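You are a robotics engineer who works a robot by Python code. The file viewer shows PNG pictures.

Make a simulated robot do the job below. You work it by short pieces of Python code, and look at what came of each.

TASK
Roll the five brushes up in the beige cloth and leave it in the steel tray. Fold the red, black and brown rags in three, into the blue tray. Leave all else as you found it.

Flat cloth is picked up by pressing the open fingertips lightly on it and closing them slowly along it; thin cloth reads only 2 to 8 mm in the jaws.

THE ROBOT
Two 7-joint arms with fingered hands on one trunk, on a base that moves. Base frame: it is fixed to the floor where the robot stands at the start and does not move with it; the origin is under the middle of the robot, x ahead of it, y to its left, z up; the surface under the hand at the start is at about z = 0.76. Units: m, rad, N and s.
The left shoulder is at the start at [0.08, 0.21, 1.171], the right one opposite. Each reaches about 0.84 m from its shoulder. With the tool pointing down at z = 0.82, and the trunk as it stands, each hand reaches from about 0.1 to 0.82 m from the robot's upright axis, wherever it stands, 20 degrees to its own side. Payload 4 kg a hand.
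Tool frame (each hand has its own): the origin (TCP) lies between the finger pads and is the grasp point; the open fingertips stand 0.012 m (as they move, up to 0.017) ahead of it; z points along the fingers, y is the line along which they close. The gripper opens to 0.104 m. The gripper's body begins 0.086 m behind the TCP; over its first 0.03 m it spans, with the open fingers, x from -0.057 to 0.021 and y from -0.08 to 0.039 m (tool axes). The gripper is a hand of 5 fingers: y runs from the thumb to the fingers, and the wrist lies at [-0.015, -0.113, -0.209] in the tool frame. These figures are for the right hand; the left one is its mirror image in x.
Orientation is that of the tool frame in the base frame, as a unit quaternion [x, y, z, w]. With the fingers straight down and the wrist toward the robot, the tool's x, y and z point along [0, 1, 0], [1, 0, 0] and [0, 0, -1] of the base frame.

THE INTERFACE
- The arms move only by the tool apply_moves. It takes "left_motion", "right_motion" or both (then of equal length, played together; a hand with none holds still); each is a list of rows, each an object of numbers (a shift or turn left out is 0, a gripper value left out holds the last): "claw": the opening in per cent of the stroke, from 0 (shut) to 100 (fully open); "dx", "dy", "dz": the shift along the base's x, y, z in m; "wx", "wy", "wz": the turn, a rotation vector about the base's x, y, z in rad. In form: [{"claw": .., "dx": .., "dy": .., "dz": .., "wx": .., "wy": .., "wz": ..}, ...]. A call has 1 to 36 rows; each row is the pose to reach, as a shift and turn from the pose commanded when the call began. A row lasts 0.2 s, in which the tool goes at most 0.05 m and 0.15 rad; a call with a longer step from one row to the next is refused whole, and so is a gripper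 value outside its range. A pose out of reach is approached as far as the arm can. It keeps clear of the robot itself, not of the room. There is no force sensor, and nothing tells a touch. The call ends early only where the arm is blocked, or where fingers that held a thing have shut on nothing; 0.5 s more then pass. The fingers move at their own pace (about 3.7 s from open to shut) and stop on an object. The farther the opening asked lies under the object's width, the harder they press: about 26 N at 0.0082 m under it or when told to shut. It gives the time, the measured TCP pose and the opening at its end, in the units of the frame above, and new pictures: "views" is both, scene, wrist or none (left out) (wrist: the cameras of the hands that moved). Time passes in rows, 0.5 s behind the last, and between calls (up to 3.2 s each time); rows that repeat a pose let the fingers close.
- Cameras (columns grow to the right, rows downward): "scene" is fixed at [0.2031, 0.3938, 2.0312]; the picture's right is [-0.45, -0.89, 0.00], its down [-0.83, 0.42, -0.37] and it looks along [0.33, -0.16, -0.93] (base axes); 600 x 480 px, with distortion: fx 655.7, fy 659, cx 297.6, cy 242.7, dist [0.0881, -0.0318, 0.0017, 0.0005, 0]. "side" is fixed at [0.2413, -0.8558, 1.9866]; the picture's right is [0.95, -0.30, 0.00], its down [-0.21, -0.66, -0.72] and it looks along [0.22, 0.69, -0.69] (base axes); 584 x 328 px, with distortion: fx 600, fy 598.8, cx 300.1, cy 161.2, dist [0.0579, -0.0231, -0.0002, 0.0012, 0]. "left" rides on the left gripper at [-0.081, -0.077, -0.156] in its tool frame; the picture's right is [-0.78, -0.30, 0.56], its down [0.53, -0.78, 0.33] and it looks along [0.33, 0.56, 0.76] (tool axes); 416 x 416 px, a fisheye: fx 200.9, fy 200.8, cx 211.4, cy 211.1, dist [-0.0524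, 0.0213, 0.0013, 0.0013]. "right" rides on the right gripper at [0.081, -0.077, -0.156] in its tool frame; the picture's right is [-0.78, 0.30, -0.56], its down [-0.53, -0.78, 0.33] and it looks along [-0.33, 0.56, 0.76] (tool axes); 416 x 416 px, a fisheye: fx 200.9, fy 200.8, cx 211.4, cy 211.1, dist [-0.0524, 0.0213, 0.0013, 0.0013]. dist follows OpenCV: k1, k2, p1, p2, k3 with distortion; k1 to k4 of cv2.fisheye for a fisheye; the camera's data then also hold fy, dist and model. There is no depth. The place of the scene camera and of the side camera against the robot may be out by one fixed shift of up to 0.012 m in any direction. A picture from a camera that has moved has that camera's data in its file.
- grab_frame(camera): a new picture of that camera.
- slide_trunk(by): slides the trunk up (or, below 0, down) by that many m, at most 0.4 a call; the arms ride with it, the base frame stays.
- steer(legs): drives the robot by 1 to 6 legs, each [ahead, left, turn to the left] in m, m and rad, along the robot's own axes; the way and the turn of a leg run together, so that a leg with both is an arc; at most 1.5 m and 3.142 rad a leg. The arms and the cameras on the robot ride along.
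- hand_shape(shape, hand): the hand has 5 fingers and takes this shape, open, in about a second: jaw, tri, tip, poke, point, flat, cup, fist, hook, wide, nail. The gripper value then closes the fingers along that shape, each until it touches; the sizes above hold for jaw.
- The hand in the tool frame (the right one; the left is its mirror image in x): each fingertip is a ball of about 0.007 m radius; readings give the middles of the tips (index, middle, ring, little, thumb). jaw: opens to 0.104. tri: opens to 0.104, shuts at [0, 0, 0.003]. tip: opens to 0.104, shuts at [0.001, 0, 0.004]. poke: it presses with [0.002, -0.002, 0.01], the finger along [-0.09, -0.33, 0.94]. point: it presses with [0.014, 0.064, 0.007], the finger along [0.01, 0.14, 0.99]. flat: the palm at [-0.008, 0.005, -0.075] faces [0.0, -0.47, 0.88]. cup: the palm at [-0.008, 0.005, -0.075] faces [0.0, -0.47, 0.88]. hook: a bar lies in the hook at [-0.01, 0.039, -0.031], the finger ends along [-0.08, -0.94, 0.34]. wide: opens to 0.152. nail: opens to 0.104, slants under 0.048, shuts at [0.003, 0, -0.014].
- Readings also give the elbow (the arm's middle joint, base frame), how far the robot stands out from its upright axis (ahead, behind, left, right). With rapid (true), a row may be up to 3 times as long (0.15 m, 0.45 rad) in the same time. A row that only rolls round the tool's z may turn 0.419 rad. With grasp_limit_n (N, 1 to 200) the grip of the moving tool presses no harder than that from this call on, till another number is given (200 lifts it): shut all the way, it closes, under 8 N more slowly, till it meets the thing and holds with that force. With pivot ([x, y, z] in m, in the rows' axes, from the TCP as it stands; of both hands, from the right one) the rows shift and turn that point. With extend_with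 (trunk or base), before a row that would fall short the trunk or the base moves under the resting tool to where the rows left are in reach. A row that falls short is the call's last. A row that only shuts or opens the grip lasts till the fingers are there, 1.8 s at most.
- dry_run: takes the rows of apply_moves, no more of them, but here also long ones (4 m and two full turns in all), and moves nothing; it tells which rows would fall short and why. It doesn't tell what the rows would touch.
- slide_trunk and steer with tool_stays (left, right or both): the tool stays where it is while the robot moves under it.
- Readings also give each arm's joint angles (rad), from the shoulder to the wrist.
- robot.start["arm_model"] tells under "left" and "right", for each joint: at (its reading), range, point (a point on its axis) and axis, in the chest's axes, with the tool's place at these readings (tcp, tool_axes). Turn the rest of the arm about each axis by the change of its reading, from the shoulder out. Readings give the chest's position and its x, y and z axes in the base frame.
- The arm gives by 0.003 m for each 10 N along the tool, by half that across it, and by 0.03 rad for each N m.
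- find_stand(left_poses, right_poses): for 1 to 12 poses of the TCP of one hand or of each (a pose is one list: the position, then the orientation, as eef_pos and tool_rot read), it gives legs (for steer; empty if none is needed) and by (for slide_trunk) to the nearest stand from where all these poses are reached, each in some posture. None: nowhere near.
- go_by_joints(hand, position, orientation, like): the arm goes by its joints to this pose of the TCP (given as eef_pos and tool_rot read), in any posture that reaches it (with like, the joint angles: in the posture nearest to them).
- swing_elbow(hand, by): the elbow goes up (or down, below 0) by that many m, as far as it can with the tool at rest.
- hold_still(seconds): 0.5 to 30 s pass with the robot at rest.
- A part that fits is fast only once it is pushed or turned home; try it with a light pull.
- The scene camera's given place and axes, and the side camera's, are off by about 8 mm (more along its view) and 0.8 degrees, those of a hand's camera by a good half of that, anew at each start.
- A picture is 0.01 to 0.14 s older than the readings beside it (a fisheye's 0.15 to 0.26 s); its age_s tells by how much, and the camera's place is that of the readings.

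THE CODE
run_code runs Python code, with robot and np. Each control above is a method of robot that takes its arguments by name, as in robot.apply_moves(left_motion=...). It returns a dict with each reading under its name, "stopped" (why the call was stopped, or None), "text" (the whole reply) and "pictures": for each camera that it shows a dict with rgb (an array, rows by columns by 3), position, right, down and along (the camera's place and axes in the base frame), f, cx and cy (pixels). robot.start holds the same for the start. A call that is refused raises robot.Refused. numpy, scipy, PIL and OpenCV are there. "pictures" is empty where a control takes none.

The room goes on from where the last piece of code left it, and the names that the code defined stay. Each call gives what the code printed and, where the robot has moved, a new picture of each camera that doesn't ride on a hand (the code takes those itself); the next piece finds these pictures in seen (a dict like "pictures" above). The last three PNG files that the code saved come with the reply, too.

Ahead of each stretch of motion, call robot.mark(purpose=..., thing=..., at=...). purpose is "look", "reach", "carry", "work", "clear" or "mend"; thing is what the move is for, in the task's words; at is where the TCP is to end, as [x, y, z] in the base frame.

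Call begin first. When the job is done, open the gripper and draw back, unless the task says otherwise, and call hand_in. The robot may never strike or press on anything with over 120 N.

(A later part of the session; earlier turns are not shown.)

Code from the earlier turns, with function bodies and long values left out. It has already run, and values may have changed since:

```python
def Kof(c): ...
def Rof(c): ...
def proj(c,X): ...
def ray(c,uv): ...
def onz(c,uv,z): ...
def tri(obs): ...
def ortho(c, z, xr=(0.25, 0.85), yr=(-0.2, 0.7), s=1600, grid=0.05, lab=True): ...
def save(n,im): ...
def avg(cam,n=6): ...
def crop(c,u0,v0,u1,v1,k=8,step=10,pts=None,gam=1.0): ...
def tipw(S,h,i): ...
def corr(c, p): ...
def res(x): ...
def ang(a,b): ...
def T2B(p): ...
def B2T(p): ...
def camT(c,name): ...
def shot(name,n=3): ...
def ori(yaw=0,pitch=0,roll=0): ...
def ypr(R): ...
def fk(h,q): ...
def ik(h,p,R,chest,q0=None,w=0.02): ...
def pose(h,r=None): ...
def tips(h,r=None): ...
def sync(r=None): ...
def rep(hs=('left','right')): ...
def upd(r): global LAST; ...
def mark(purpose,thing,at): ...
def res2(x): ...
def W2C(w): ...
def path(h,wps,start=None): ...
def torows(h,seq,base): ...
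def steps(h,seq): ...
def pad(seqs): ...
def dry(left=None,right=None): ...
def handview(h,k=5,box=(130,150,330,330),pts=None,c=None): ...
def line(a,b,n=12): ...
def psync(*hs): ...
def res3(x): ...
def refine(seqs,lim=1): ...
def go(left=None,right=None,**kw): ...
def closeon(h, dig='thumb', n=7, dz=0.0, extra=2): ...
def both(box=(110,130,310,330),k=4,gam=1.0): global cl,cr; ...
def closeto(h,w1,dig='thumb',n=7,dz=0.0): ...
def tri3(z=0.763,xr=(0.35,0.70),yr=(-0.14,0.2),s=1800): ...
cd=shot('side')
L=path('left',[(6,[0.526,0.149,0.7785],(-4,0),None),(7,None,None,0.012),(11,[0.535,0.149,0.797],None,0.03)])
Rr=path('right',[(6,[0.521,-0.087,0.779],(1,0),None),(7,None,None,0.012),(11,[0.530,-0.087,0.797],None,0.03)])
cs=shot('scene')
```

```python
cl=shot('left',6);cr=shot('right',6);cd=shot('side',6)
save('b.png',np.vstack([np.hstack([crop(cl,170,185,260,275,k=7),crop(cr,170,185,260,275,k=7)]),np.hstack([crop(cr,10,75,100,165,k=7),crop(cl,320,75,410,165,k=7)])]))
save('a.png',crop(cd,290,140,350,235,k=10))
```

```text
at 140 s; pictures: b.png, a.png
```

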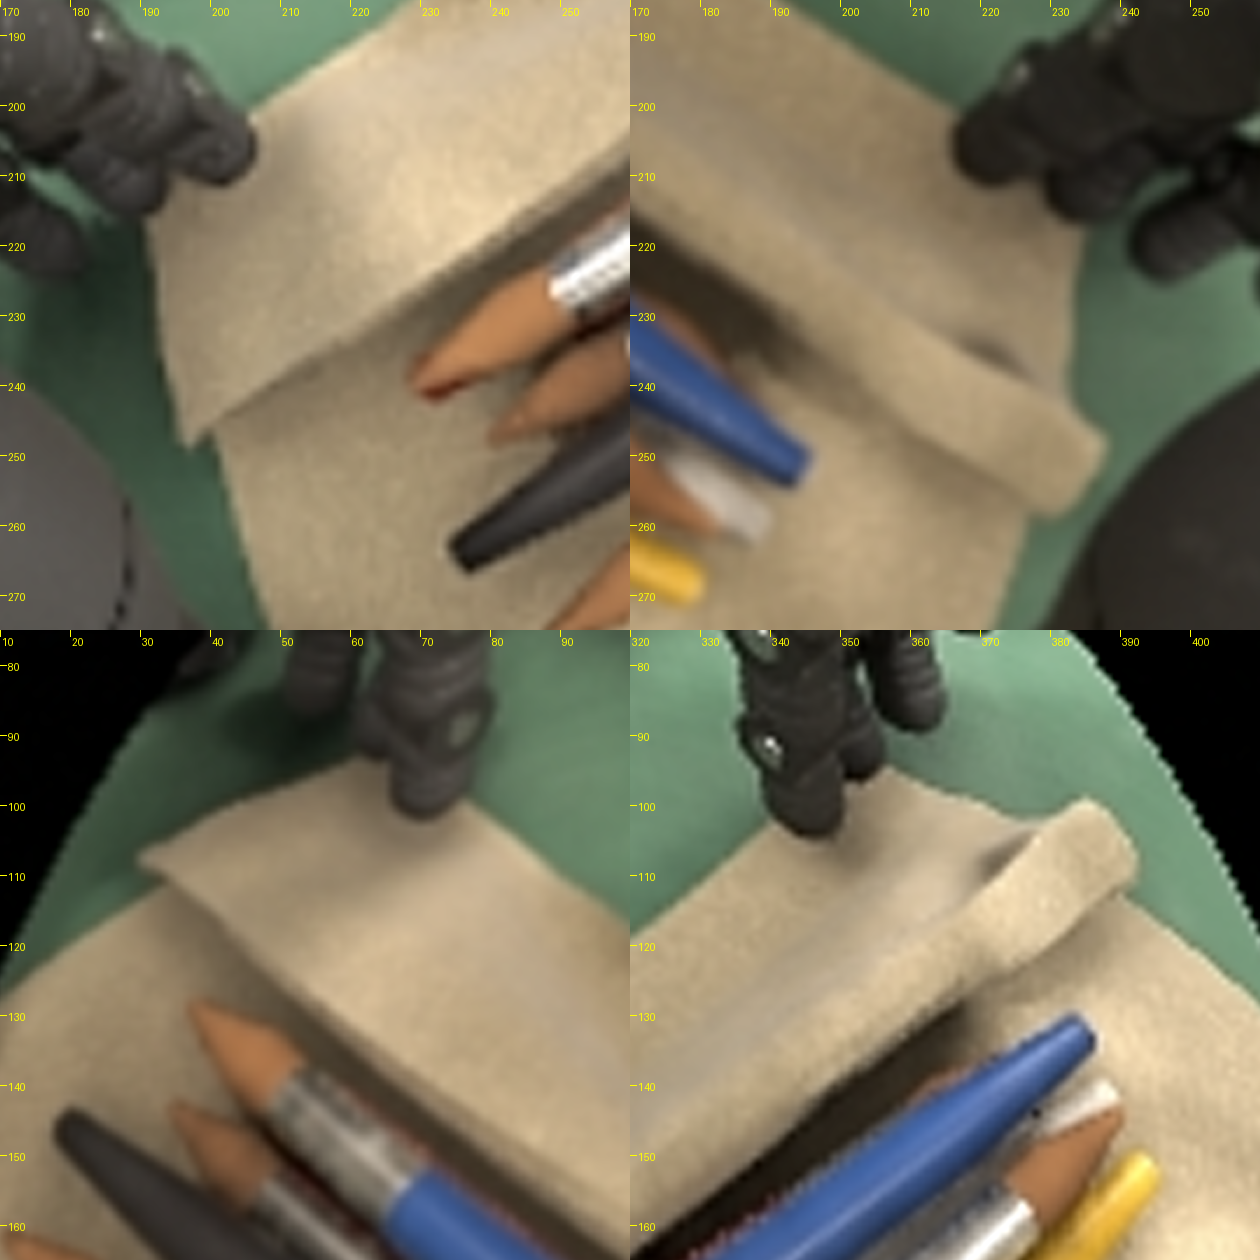

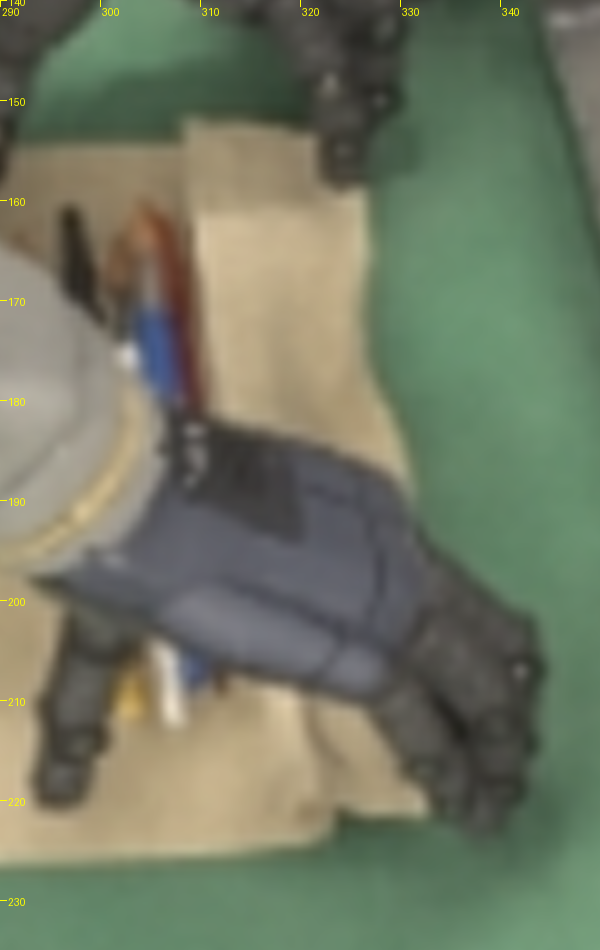

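```python
mark('reach','beige cloth, far edge',[0.6075,-0.083,0.769])
L=path('left',[(3,[0.570,0.147,0.786],None,0.076),(13,[0.613,0.145,0.786],(-3,1),0.019),(17,[0.613,0.145,0.7685],None,0.019)])
Rr=path('right',[(3,[0.566,-0.084,0.788],None,0.076),(13,[0.607,-0.082,0.788],(1,1),0.021),(17,[0.607,-0.082,0.7692],None,0.021)])
go(L,Rr)
print(tips('left')[[0,1,4]],tips('right')[[0,1,4]])
b0=both((150,190,260,300),k=5)
go(closeto('left',0.0,'fingers',6,0.0005),closeto('right',0.0,'fingers',6,0.0005))
print(tips('left')[[0,1,4]],tips('right')[[0,1,4]])
b=both((150,190,260,300),k=5)
save('b.png',np.vstack([b0,b,np.hstack([crop(cr,6,70,116,180,k=5),crop(cl,306,70,416,180,k=5)])]))
```

```text
left [0.6134 0.1453 0.771 ] ypr [-3.1  0.7  0.1] w 0.0177 err [0.4 0.3 2.5] q [ 0.49  0.52 -0.96  1.48  0.15 -1.2   0.48] elb [0.25 0.31 0.9 ]
right [ 0.6078 -0.0813  0.7717] ypr [1.  0.9 0. ] w 0.0223 err [0.8 0.7 2.5] q [-0.83  0.48  0.83  1.47 -0.33 -1.16 -0.05] elb [ 0.21 -0.08  0.9 ]
wall 35s clock 145.0
[[0.6287 0.1385 0.7668]
 [0.6304 0.1551 0.7665]
 [0.5967 0.146  0.7684]] [[ 0.6249 -0.0756  0.768 ]
 [ 0.6261 -0.0916  0.7673]
 [ 0.5896 -0.0822  0.7683]]
left [0.6219 0.1447 0.7715] ypr [-3.1  0.8  0.1] w 0.0000 err [-0.6  0.2  2.5] q [ 0.47  0.55 -0.95  1.44  0.17 -1.19  0.48] elb [0.26 0.31 0.91]
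right [ 0.6178 -0.0805  0.7726] ypr [ 1.1  1.1 -0.1] w 0.0000 err [0.3 1.3 2.9] q [-0.8   0.52  0.82  1.42 -0.35 -1.16 -0.06] elb [ 0.22 -0.08  0.9 ]
wall 18s clock 146.7
[[0.6259 0.1381 0.766 ]
 [0.6252 0.1559 0.7675]
 [0.6159 0.1449 0.7677]] [[ 0.6229 -0.0744  0.7683]
 [ 0.6211 -0.0911  0.7679]
 [ 0.6115 -0.0822  0.7687]]
at 147 s; pictures: scene, side, b.png
```

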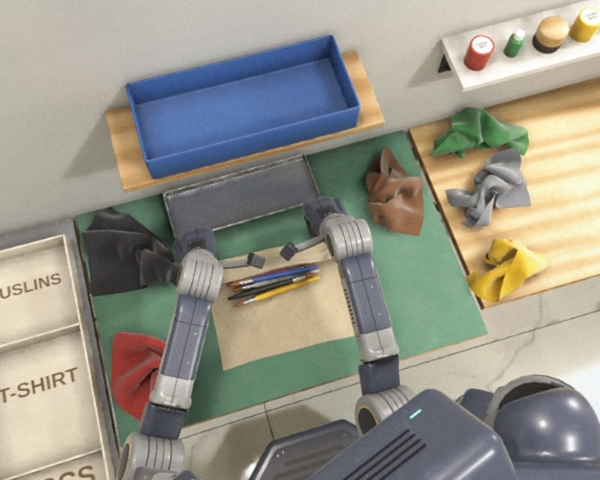

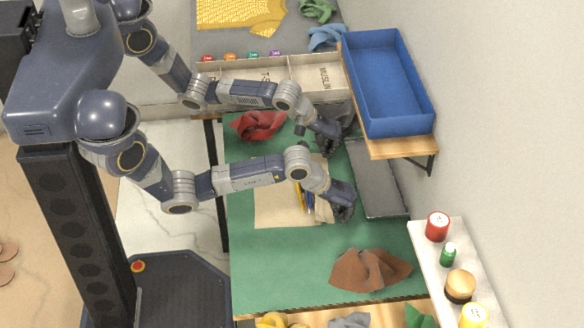

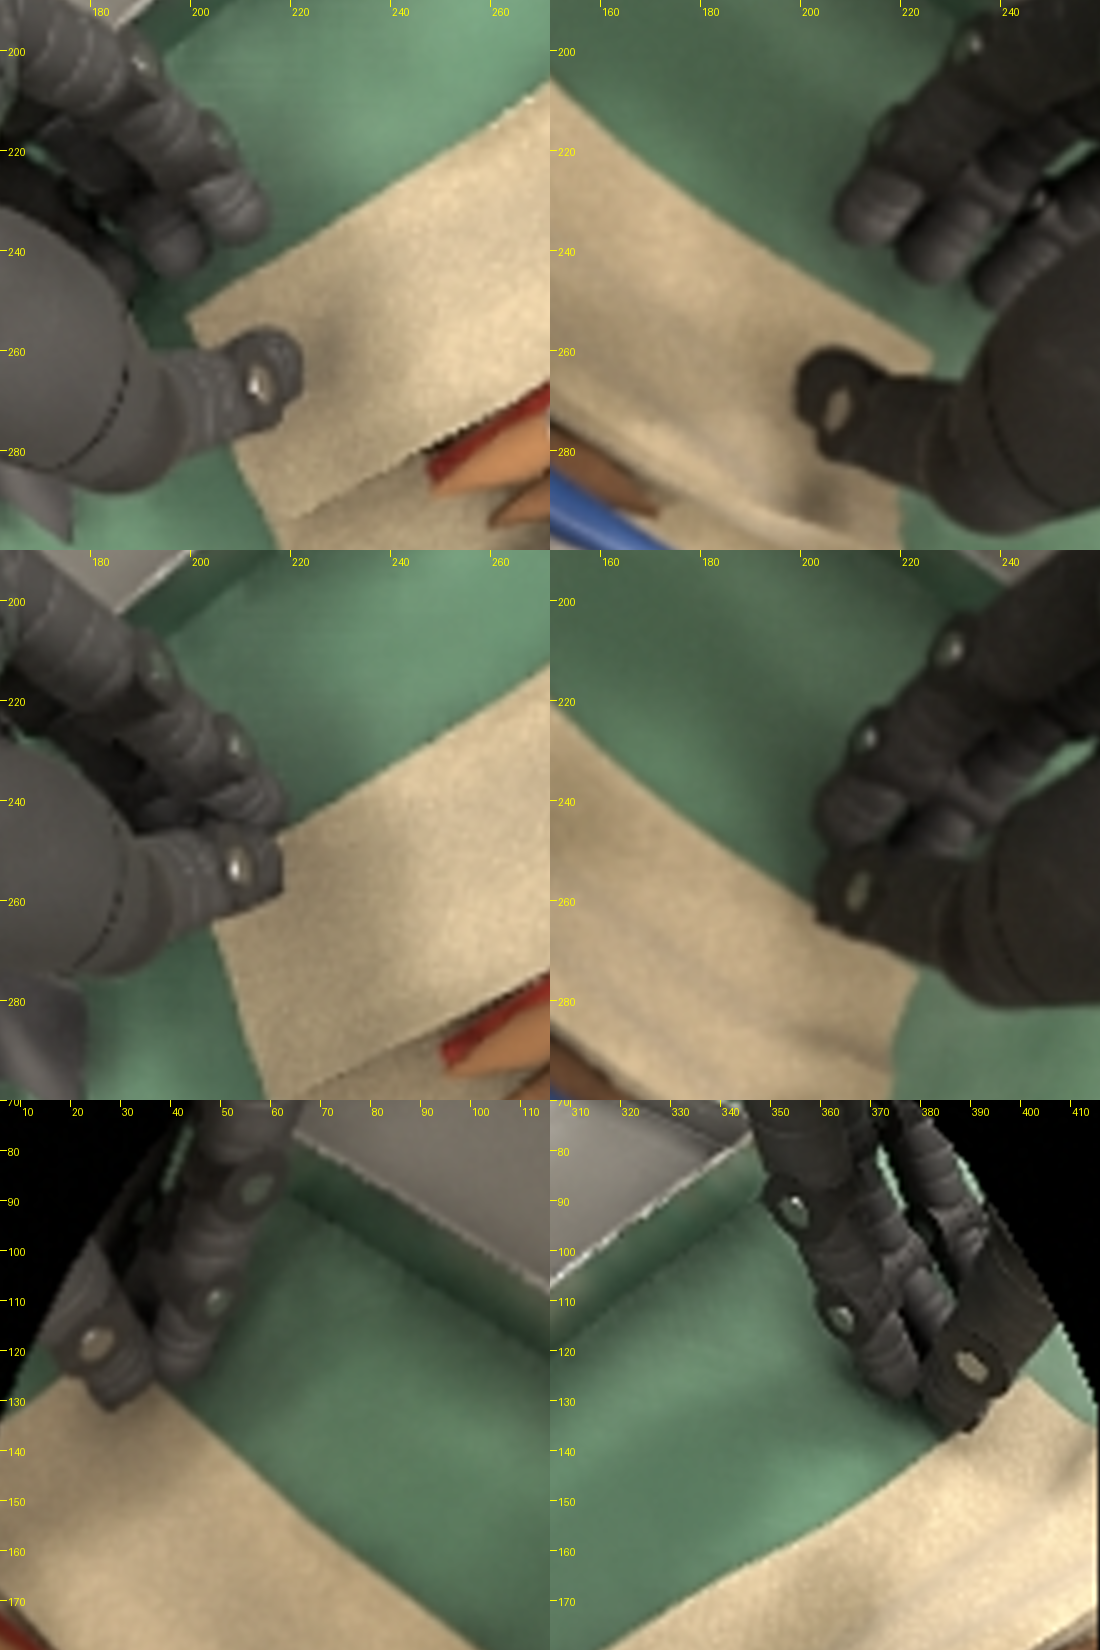

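```python
mark('mend','beige cloth, far edge',[0.611,-0.081,0.783])
L=path('left',[(2,[0.621,0.145,0.779],None,0.004),(9,[0.614,0.143,0.782],(-3,-1.3),0.042)])
Rr=path('right',[(2,[0.617,-0.081,0.780],None,0.004),(9,[0.611,-0.080,0.783],(1,-1.3),0.040)])
go(L,Rr)
save('b.png',both((130,170,270,310),k=5))
cs=shot('scene');save('a.png',tri3(0.762,(0.47,0.67)))
```

```text
left [0.614  0.1435 0.7821] ypr [-3.1 -1.   0.1] w 0.0409 err [-0.   0.5  0.1] q [ 0.5   0.51 -0.96  1.52  0.13 -1.21  0.48] elb [0.25 0.31 0.9 ]
right [ 0.612  -0.0794  0.7828] ypr [ 1.1 -1.3 -0.1] w 0.0363 err [ 1.   0.6 -0.2] q [-0.84  0.48  0.81  1.5  -0.33 -1.15 -0.04] elb [ 0.21 -0.09  0.9 ]
wall 16s clock 149.1
at 149 s; pictures: scene, side, b.png, a.png
```

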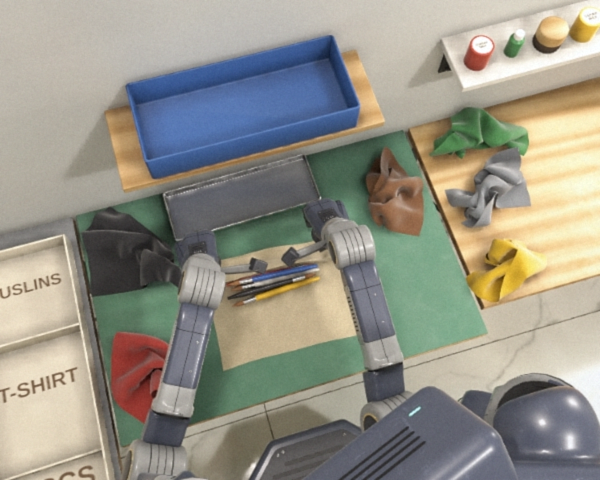

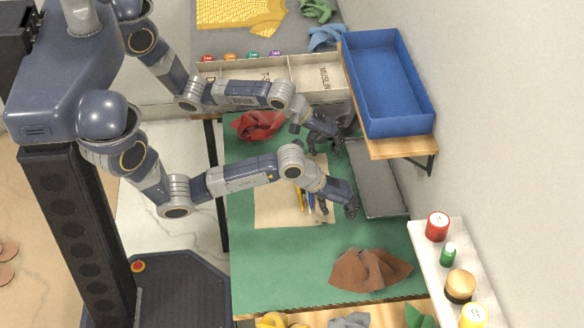

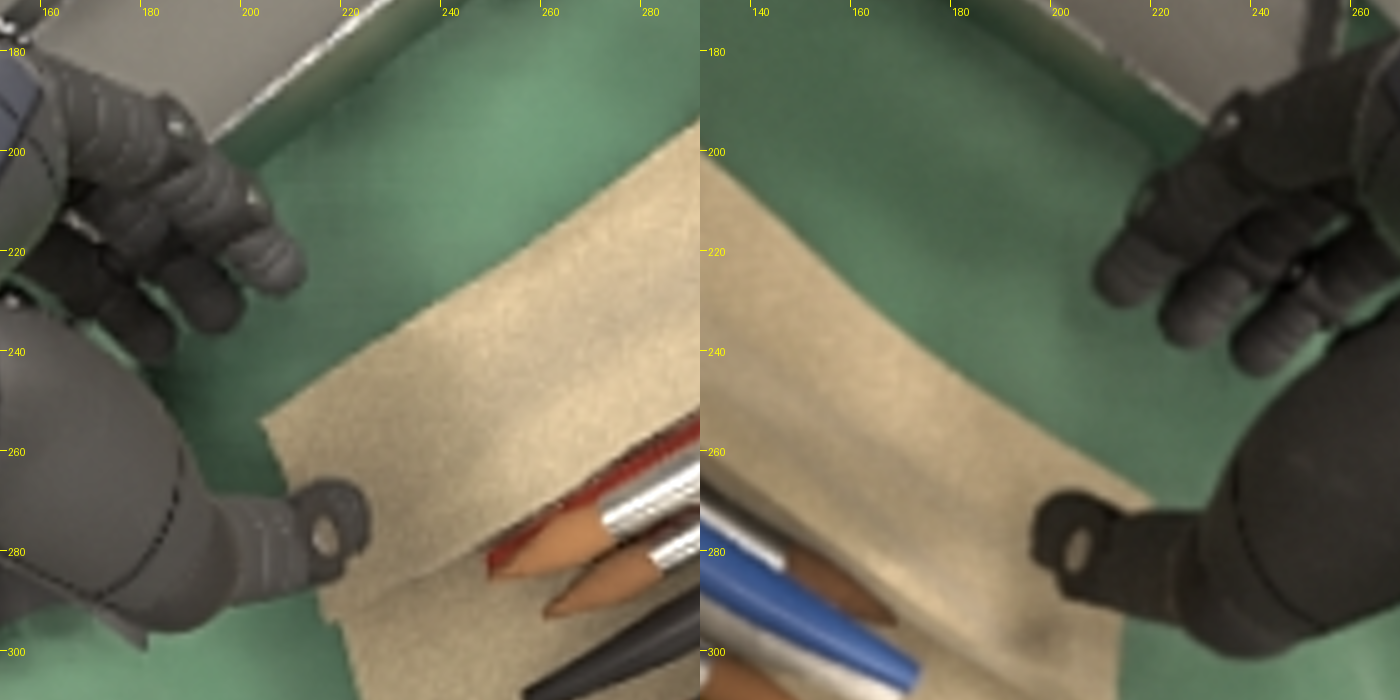

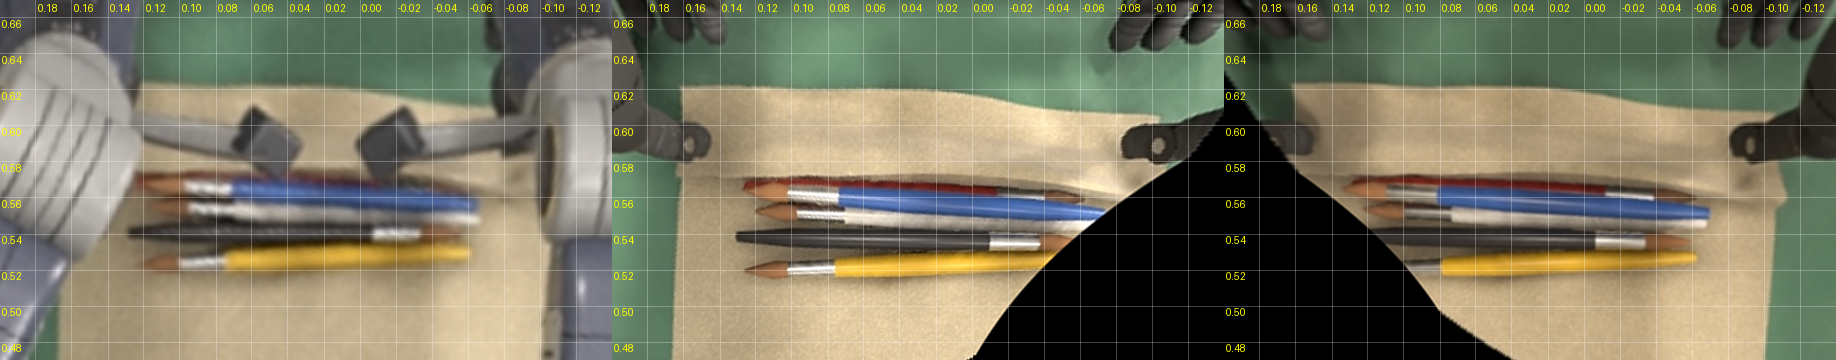

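```python
mark('reach','beige cloth, far edge',[0.604,-0.082,0.767])
go(path('left',[(5,[0.617,0.144,0.7662],None,0.042)]),path('right',[(5,[0.602,-0.082,0.767],None,0.040)]))
print(tips('left')[[0,1,4]],tips('right')[[0,1,4]])
go(closeto('left',0.0,'fingers',11,0.0),closeto('right',0.0,'fingers',11,0.0))
print(tips('left')[[0,1,4]],tips('right')[[0,1,4]])
b=both((140,180,270,310),k=5)
save('b.png',np.vstack([b,np.hstack([crop(cr,6,70,136,180,k=5),crop(cl,286,70,416,180,k=5)])]))
cs=shot('scene');save('a.png',tri3(0.762,(0.47,0.67)))
```

```text
left [0.617  0.1432 0.7714] ypr [-3.1 -1.   0.1] w 0.0422 err [-0.  -0.8  5.2] q [ 0.49  0.51 -0.96  1.47  0.13 -1.17  0.48] elb [0.25 0.31 0.9 ]
right [ 0.6037 -0.0805  0.7724] ypr [ 1.1 -1.4  0. ] w 0.0384 err [1.7 1.5 5.4] q [-0.85  0.44  0.82  1.5  -0.31 -1.13 -0.02] elb [ 0.2  -0.09  0.89]
wall 11s clock 150.5
[[0.6448 0.1355 0.7686]
 [0.6455 0.1525 0.7688]
 [0.5867 0.145  0.7685]] [[ 0.6306 -0.074   0.7682]
 [ 0.6313 -0.0908  0.7692]
 [ 0.5784 -0.0811  0.7689]]
left [0.6377 0.1435 0.77  ] ypr [-3.  -1.5  0. ] w 0.0050 err [-0.2  0.6  3.7] q [ 0.44  0.56 -0.93  1.39  0.15 -1.13  0.48] elb [0.27 0.31 0.91]
right [ 0.6228 -0.0805  0.7713] ypr [ 1.1 -1.7  0.1] w 0.0000 err [0.8 1.1 4.2] q [-0.8   0.49  0.81  1.43 -0.32 -1.09 -0.05] elb [ 0.21 -0.08  0.9 ]
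wall 39s clock 153.2
[[0.6457 0.1356 0.7656]
 [0.6442 0.1534 0.7682]
 [0.6364 0.1427 0.77  ]] [[ 0.6292 -0.0742  0.7675]
 [ 0.6283 -0.0913  0.7674]
 [ 0.6189 -0.0811  0.769 ]]
at 154 s; pictures: scene, side, b.png, a.png
```

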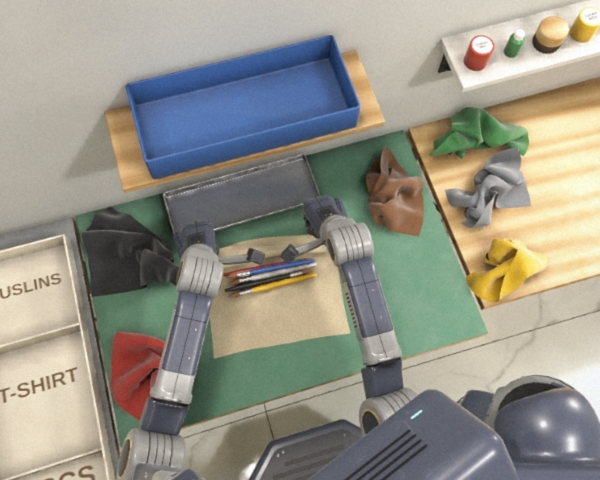

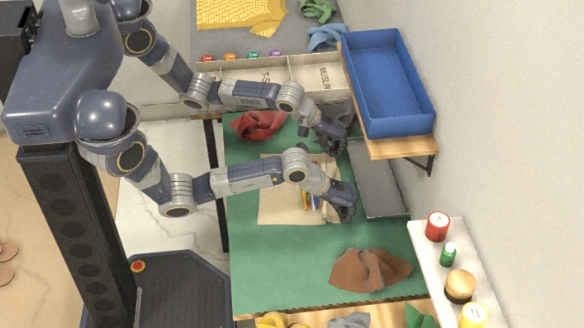

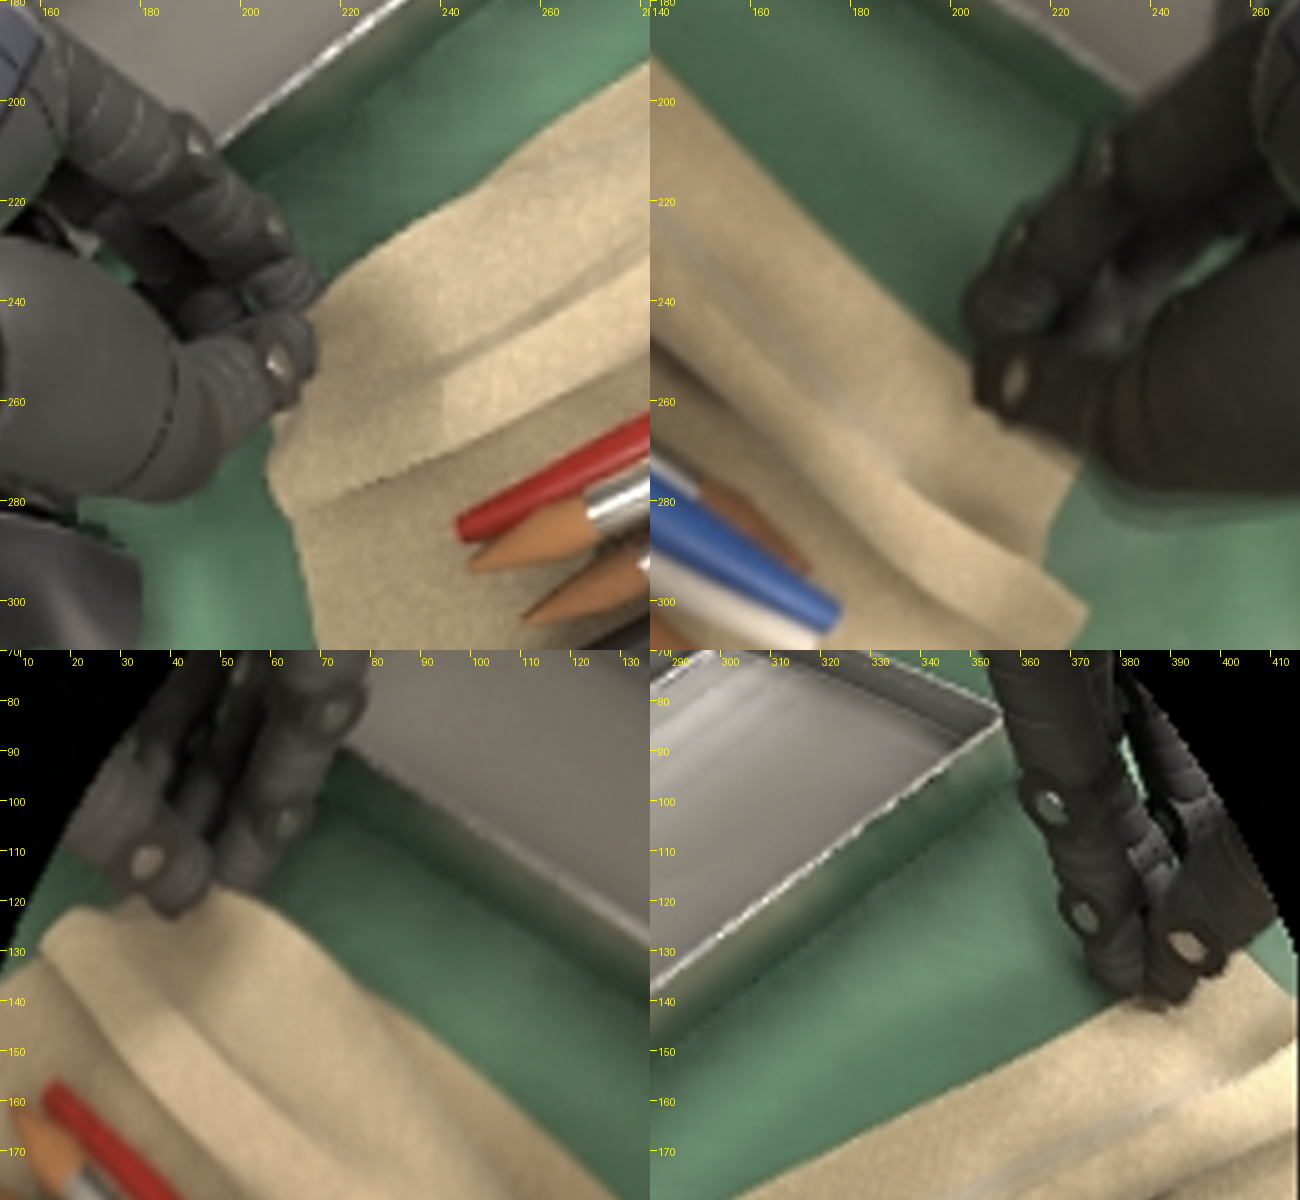

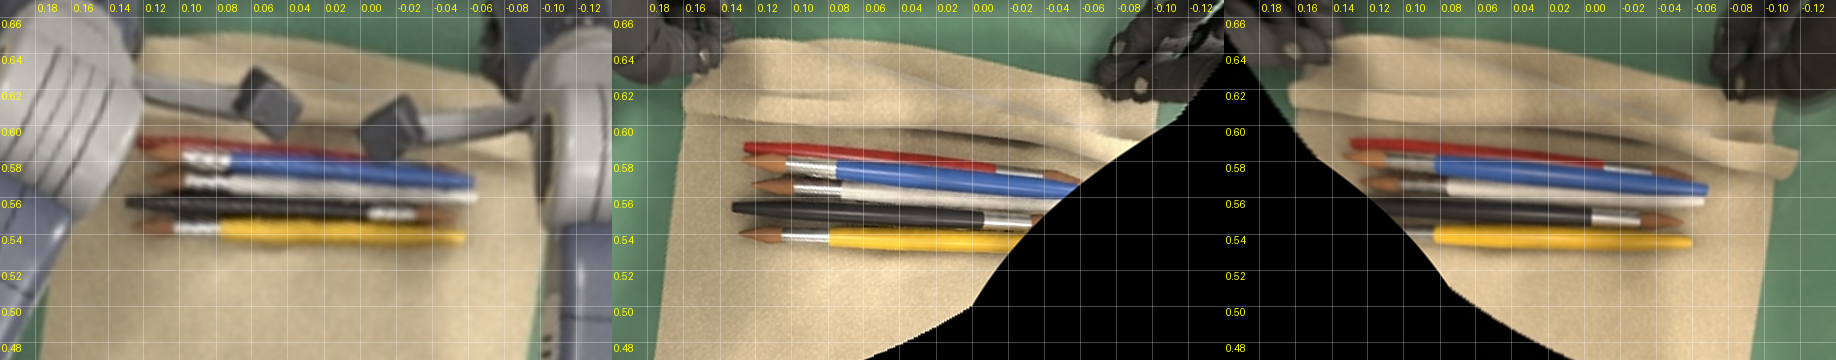

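```python
mark('mend','beige cloth, far edge',[0.603,-0.080,0.785])
L=path('left',[(5,[0.634,0.144,0.781],None,None)])
Rr=path('right',[(2,[0.621,-0.081,0.782],None,0.004),(8,[0.603,-0.079,0.787],(-2,-2.6),0.038)])
go(L,Rr)
b=both((140,180,270,310),k=5)
save('b.png',np.vstack([b,np.hstack([crop(cr,6,70,136,180,k=5),crop(cl,286,70,416,180,k=5)])]))
cs=shot('scene');save('a.png',tri3(0.762,(0.47,0.67)))
```

```text
left [0.6334 0.144  0.7811] ypr [-3.1 -1.   0.1] w 0.0000 err [-0.6 -0.   0.1] q [ 0.45  0.57 -0.93  1.44  0.16 -1.18  0.48] elb [0.26 0.31 0.91]
right [ 0.6038 -0.0786  0.7864] ypr [-2.2 -2.3 -0.1] w 0.0387 err [ 0.8  0.4 -0.6] q [-0.9   0.45  0.84  1.54 -0.38 -1.15  0.05] elb [ 0.2  -0.09  0.89]
wall 42s clock 156.1
at 156 s; pictures: scene, side, b.png, a.png
```

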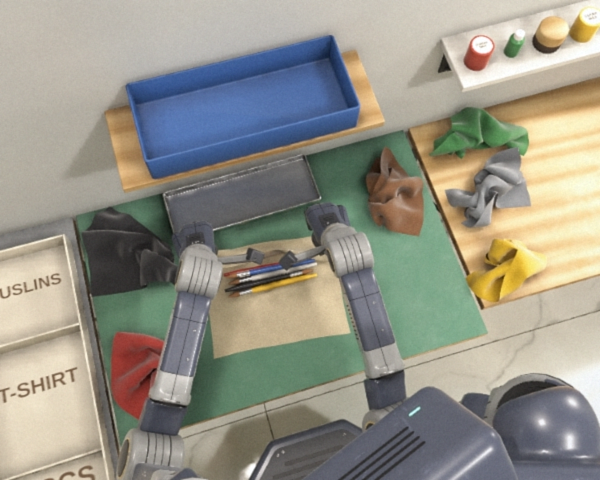

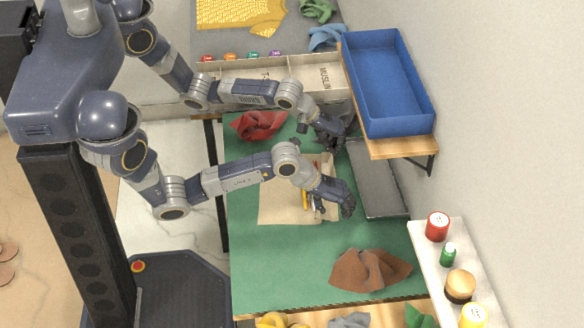

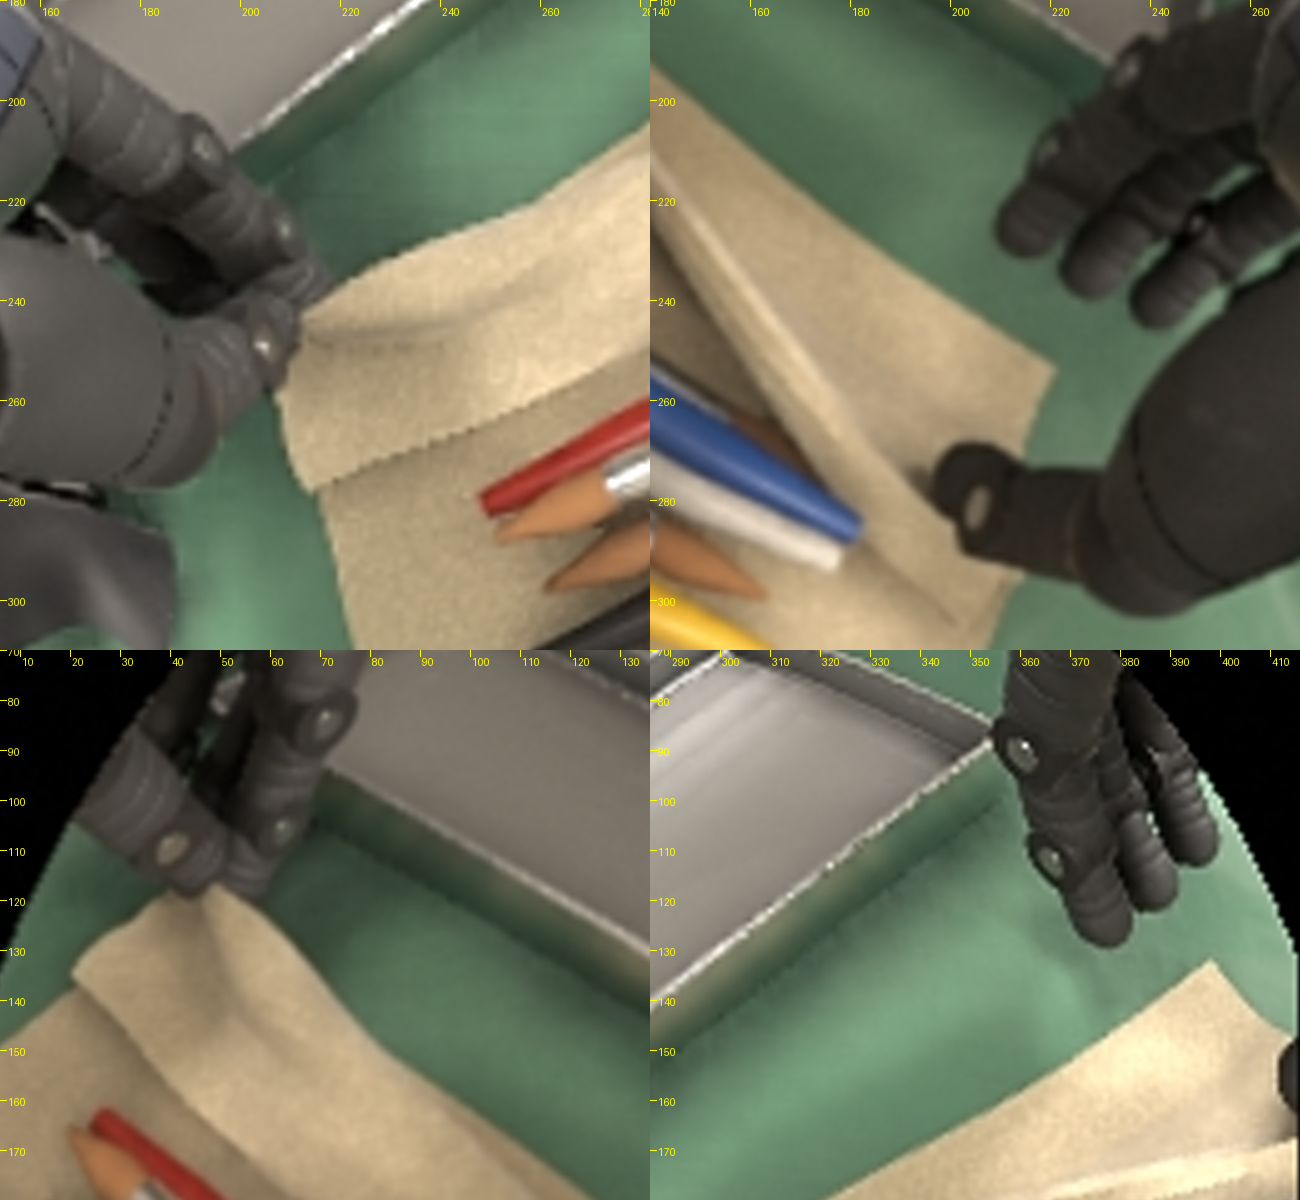

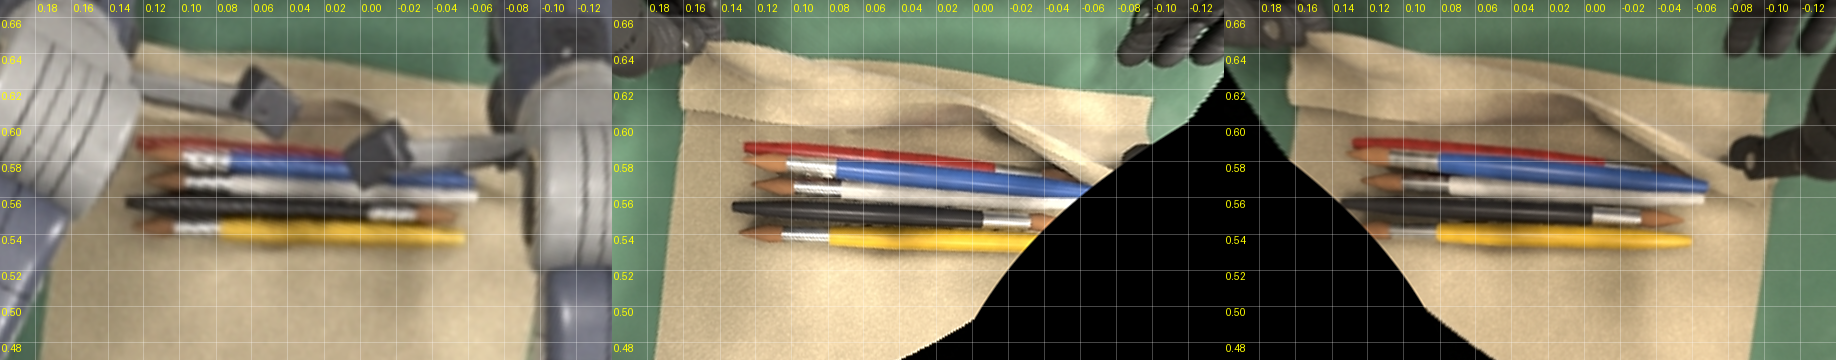

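```python
mark('reach','beige cloth, far edge',[0.601,-0.081,0.767])
go(right=path('right',[(5,[0.600,-0.0815,0.7675],None,0.038)]))
print(tips('right')[[0,1,4]])
go(right=closeto('right',0.0,'fingers',11,0.0))
print(tips('right')[[0,1,4]])
b=both((140,180,270,310),k=5)
save('b.png',np.vstack([b,np.hstack([crop(cr,6,70,136,180,k=5),crop(cl,286,70,416,180,k=5)])]))
```

```text
right [ 0.6012 -0.0796  0.7733] ypr [-2.2 -2.3  0.2] w 0.0391 err [1.2 1.9 5.8] q [-0.9   0.42  0.84  1.52 -0.36 -1.12  0.07] elb [ 0.19 -0.09  0.89]
wall 26s clock 157.8
[[ 0.6277 -0.075   0.7702]
 [ 0.6264 -0.0918  0.7698]
 [ 0.5752 -0.0795  0.7697]]
right [ 0.62   -0.0813  0.771 ] ypr [-2.3 -3.   0.2] w 0.0056 err [1.  0.9 3.4] q [-0.85  0.47  0.83  1.45 -0.37 -1.07  0.04] elb [ 0.2  -0.08  0.9 ]
wall 44s clock 160.7
[[ 0.6282 -0.0751  0.7679]
 [ 0.6268 -0.0921  0.7692]
 [ 0.6166 -0.0805  0.7715]]
at 161 s; pictures: scene, side, b.png
```

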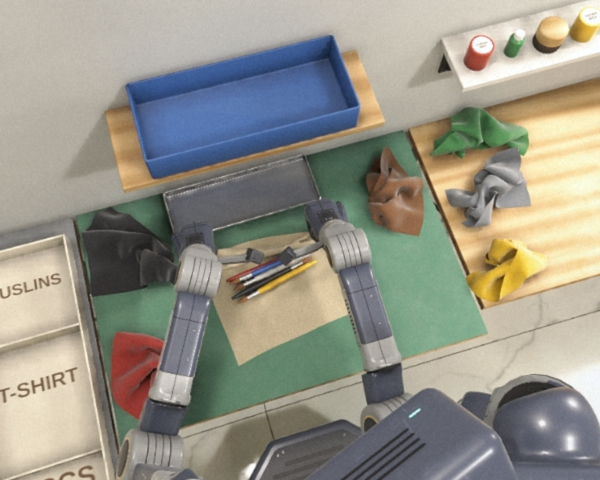

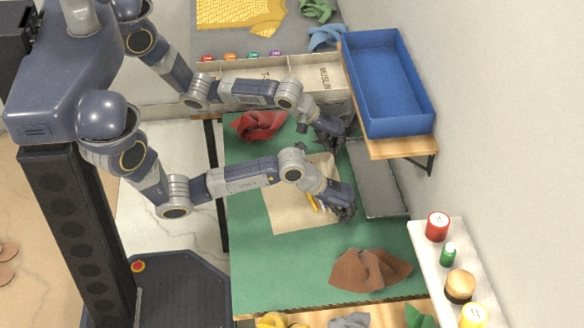

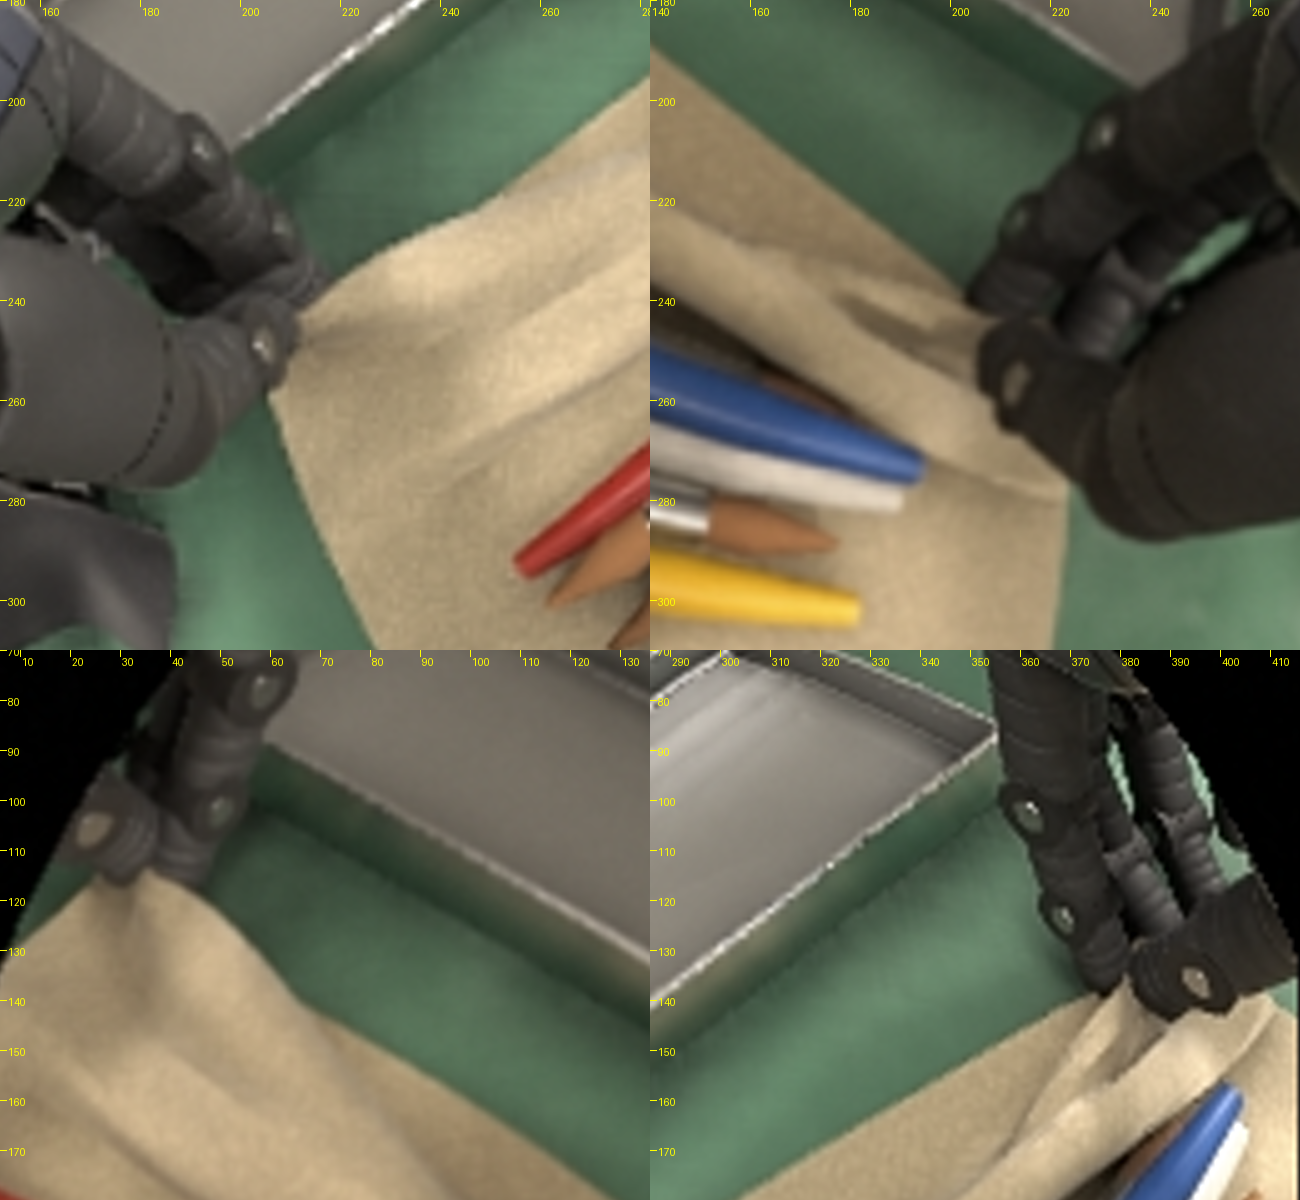

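```python
cs=shot('scene');save('a.png',tri3(0.764,(0.38,0.68),(-0.16,0.2),1750))
```

```text
at 161 s; pictures: a.png
```

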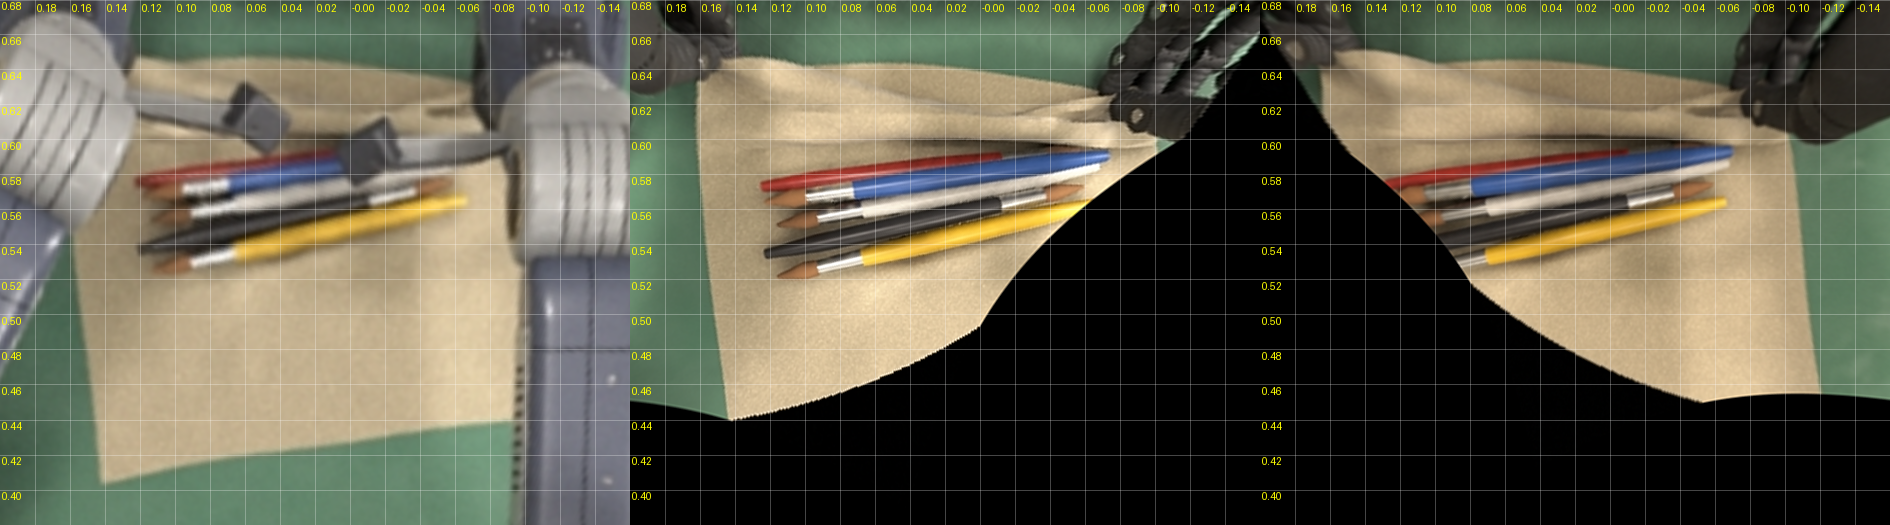

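```python
def F(c,deg):
    a=np.array([np.cos(np.radians(deg)),np.sin(np.radians(deg))]);b=np.array([-a[1],a[0]])
    return lambda x,y,z: np.r_[np.array(c)+a*x+b*y,z]
f=F((0.565,0.028),8)
mark('work','roll the brushes in the beige cloth',f(-0.01,-0.116,0.865))
L=path('left',[(3,f(0.083,0.106,0.792),None,None),(8,f(0.060,0.112,0.832),(2,-8),None),(15,f(-0.005,0.116,0.864),(3,-16),None)])
Rr=path('right',[(3,f(0.046,-0.116,0.792),(2,-4),None),(8,f(0.055,-0.116,0.832),(10,-8),None),(15,f(-0.005,-0.116,0.864),(13,-16),None)])
go(L,Rr)
save('b.png',both((6,100,290,370),k=3))
cd=shot('side');save('a.png',crop(cd,250,110,370,240,k=6))
```

```text
left [0.5434 0.1419 0.8637] ypr [  2.8 -15.7   0.3] w 0.0000 err [-0.5 -0.3 -0.3] q [ 0.65  0.15 -1.05  2.01 -0.29 -1.26  0.48] elb [0.15 0.27 0.87]
right [ 0.5765 -0.087   0.8637] ypr [ 12.7 -15.8   0.1] w 0.0000 err [ 0.3  0.5 -0.3] q [-0.89  0.26  0.82  1.89  0.   -1.16 -0.24] elb [ 0.16 -0.13  0.88]
wall 51s clock 164.4
at 167 s; pictures: scene, side, b.png, a.png
```

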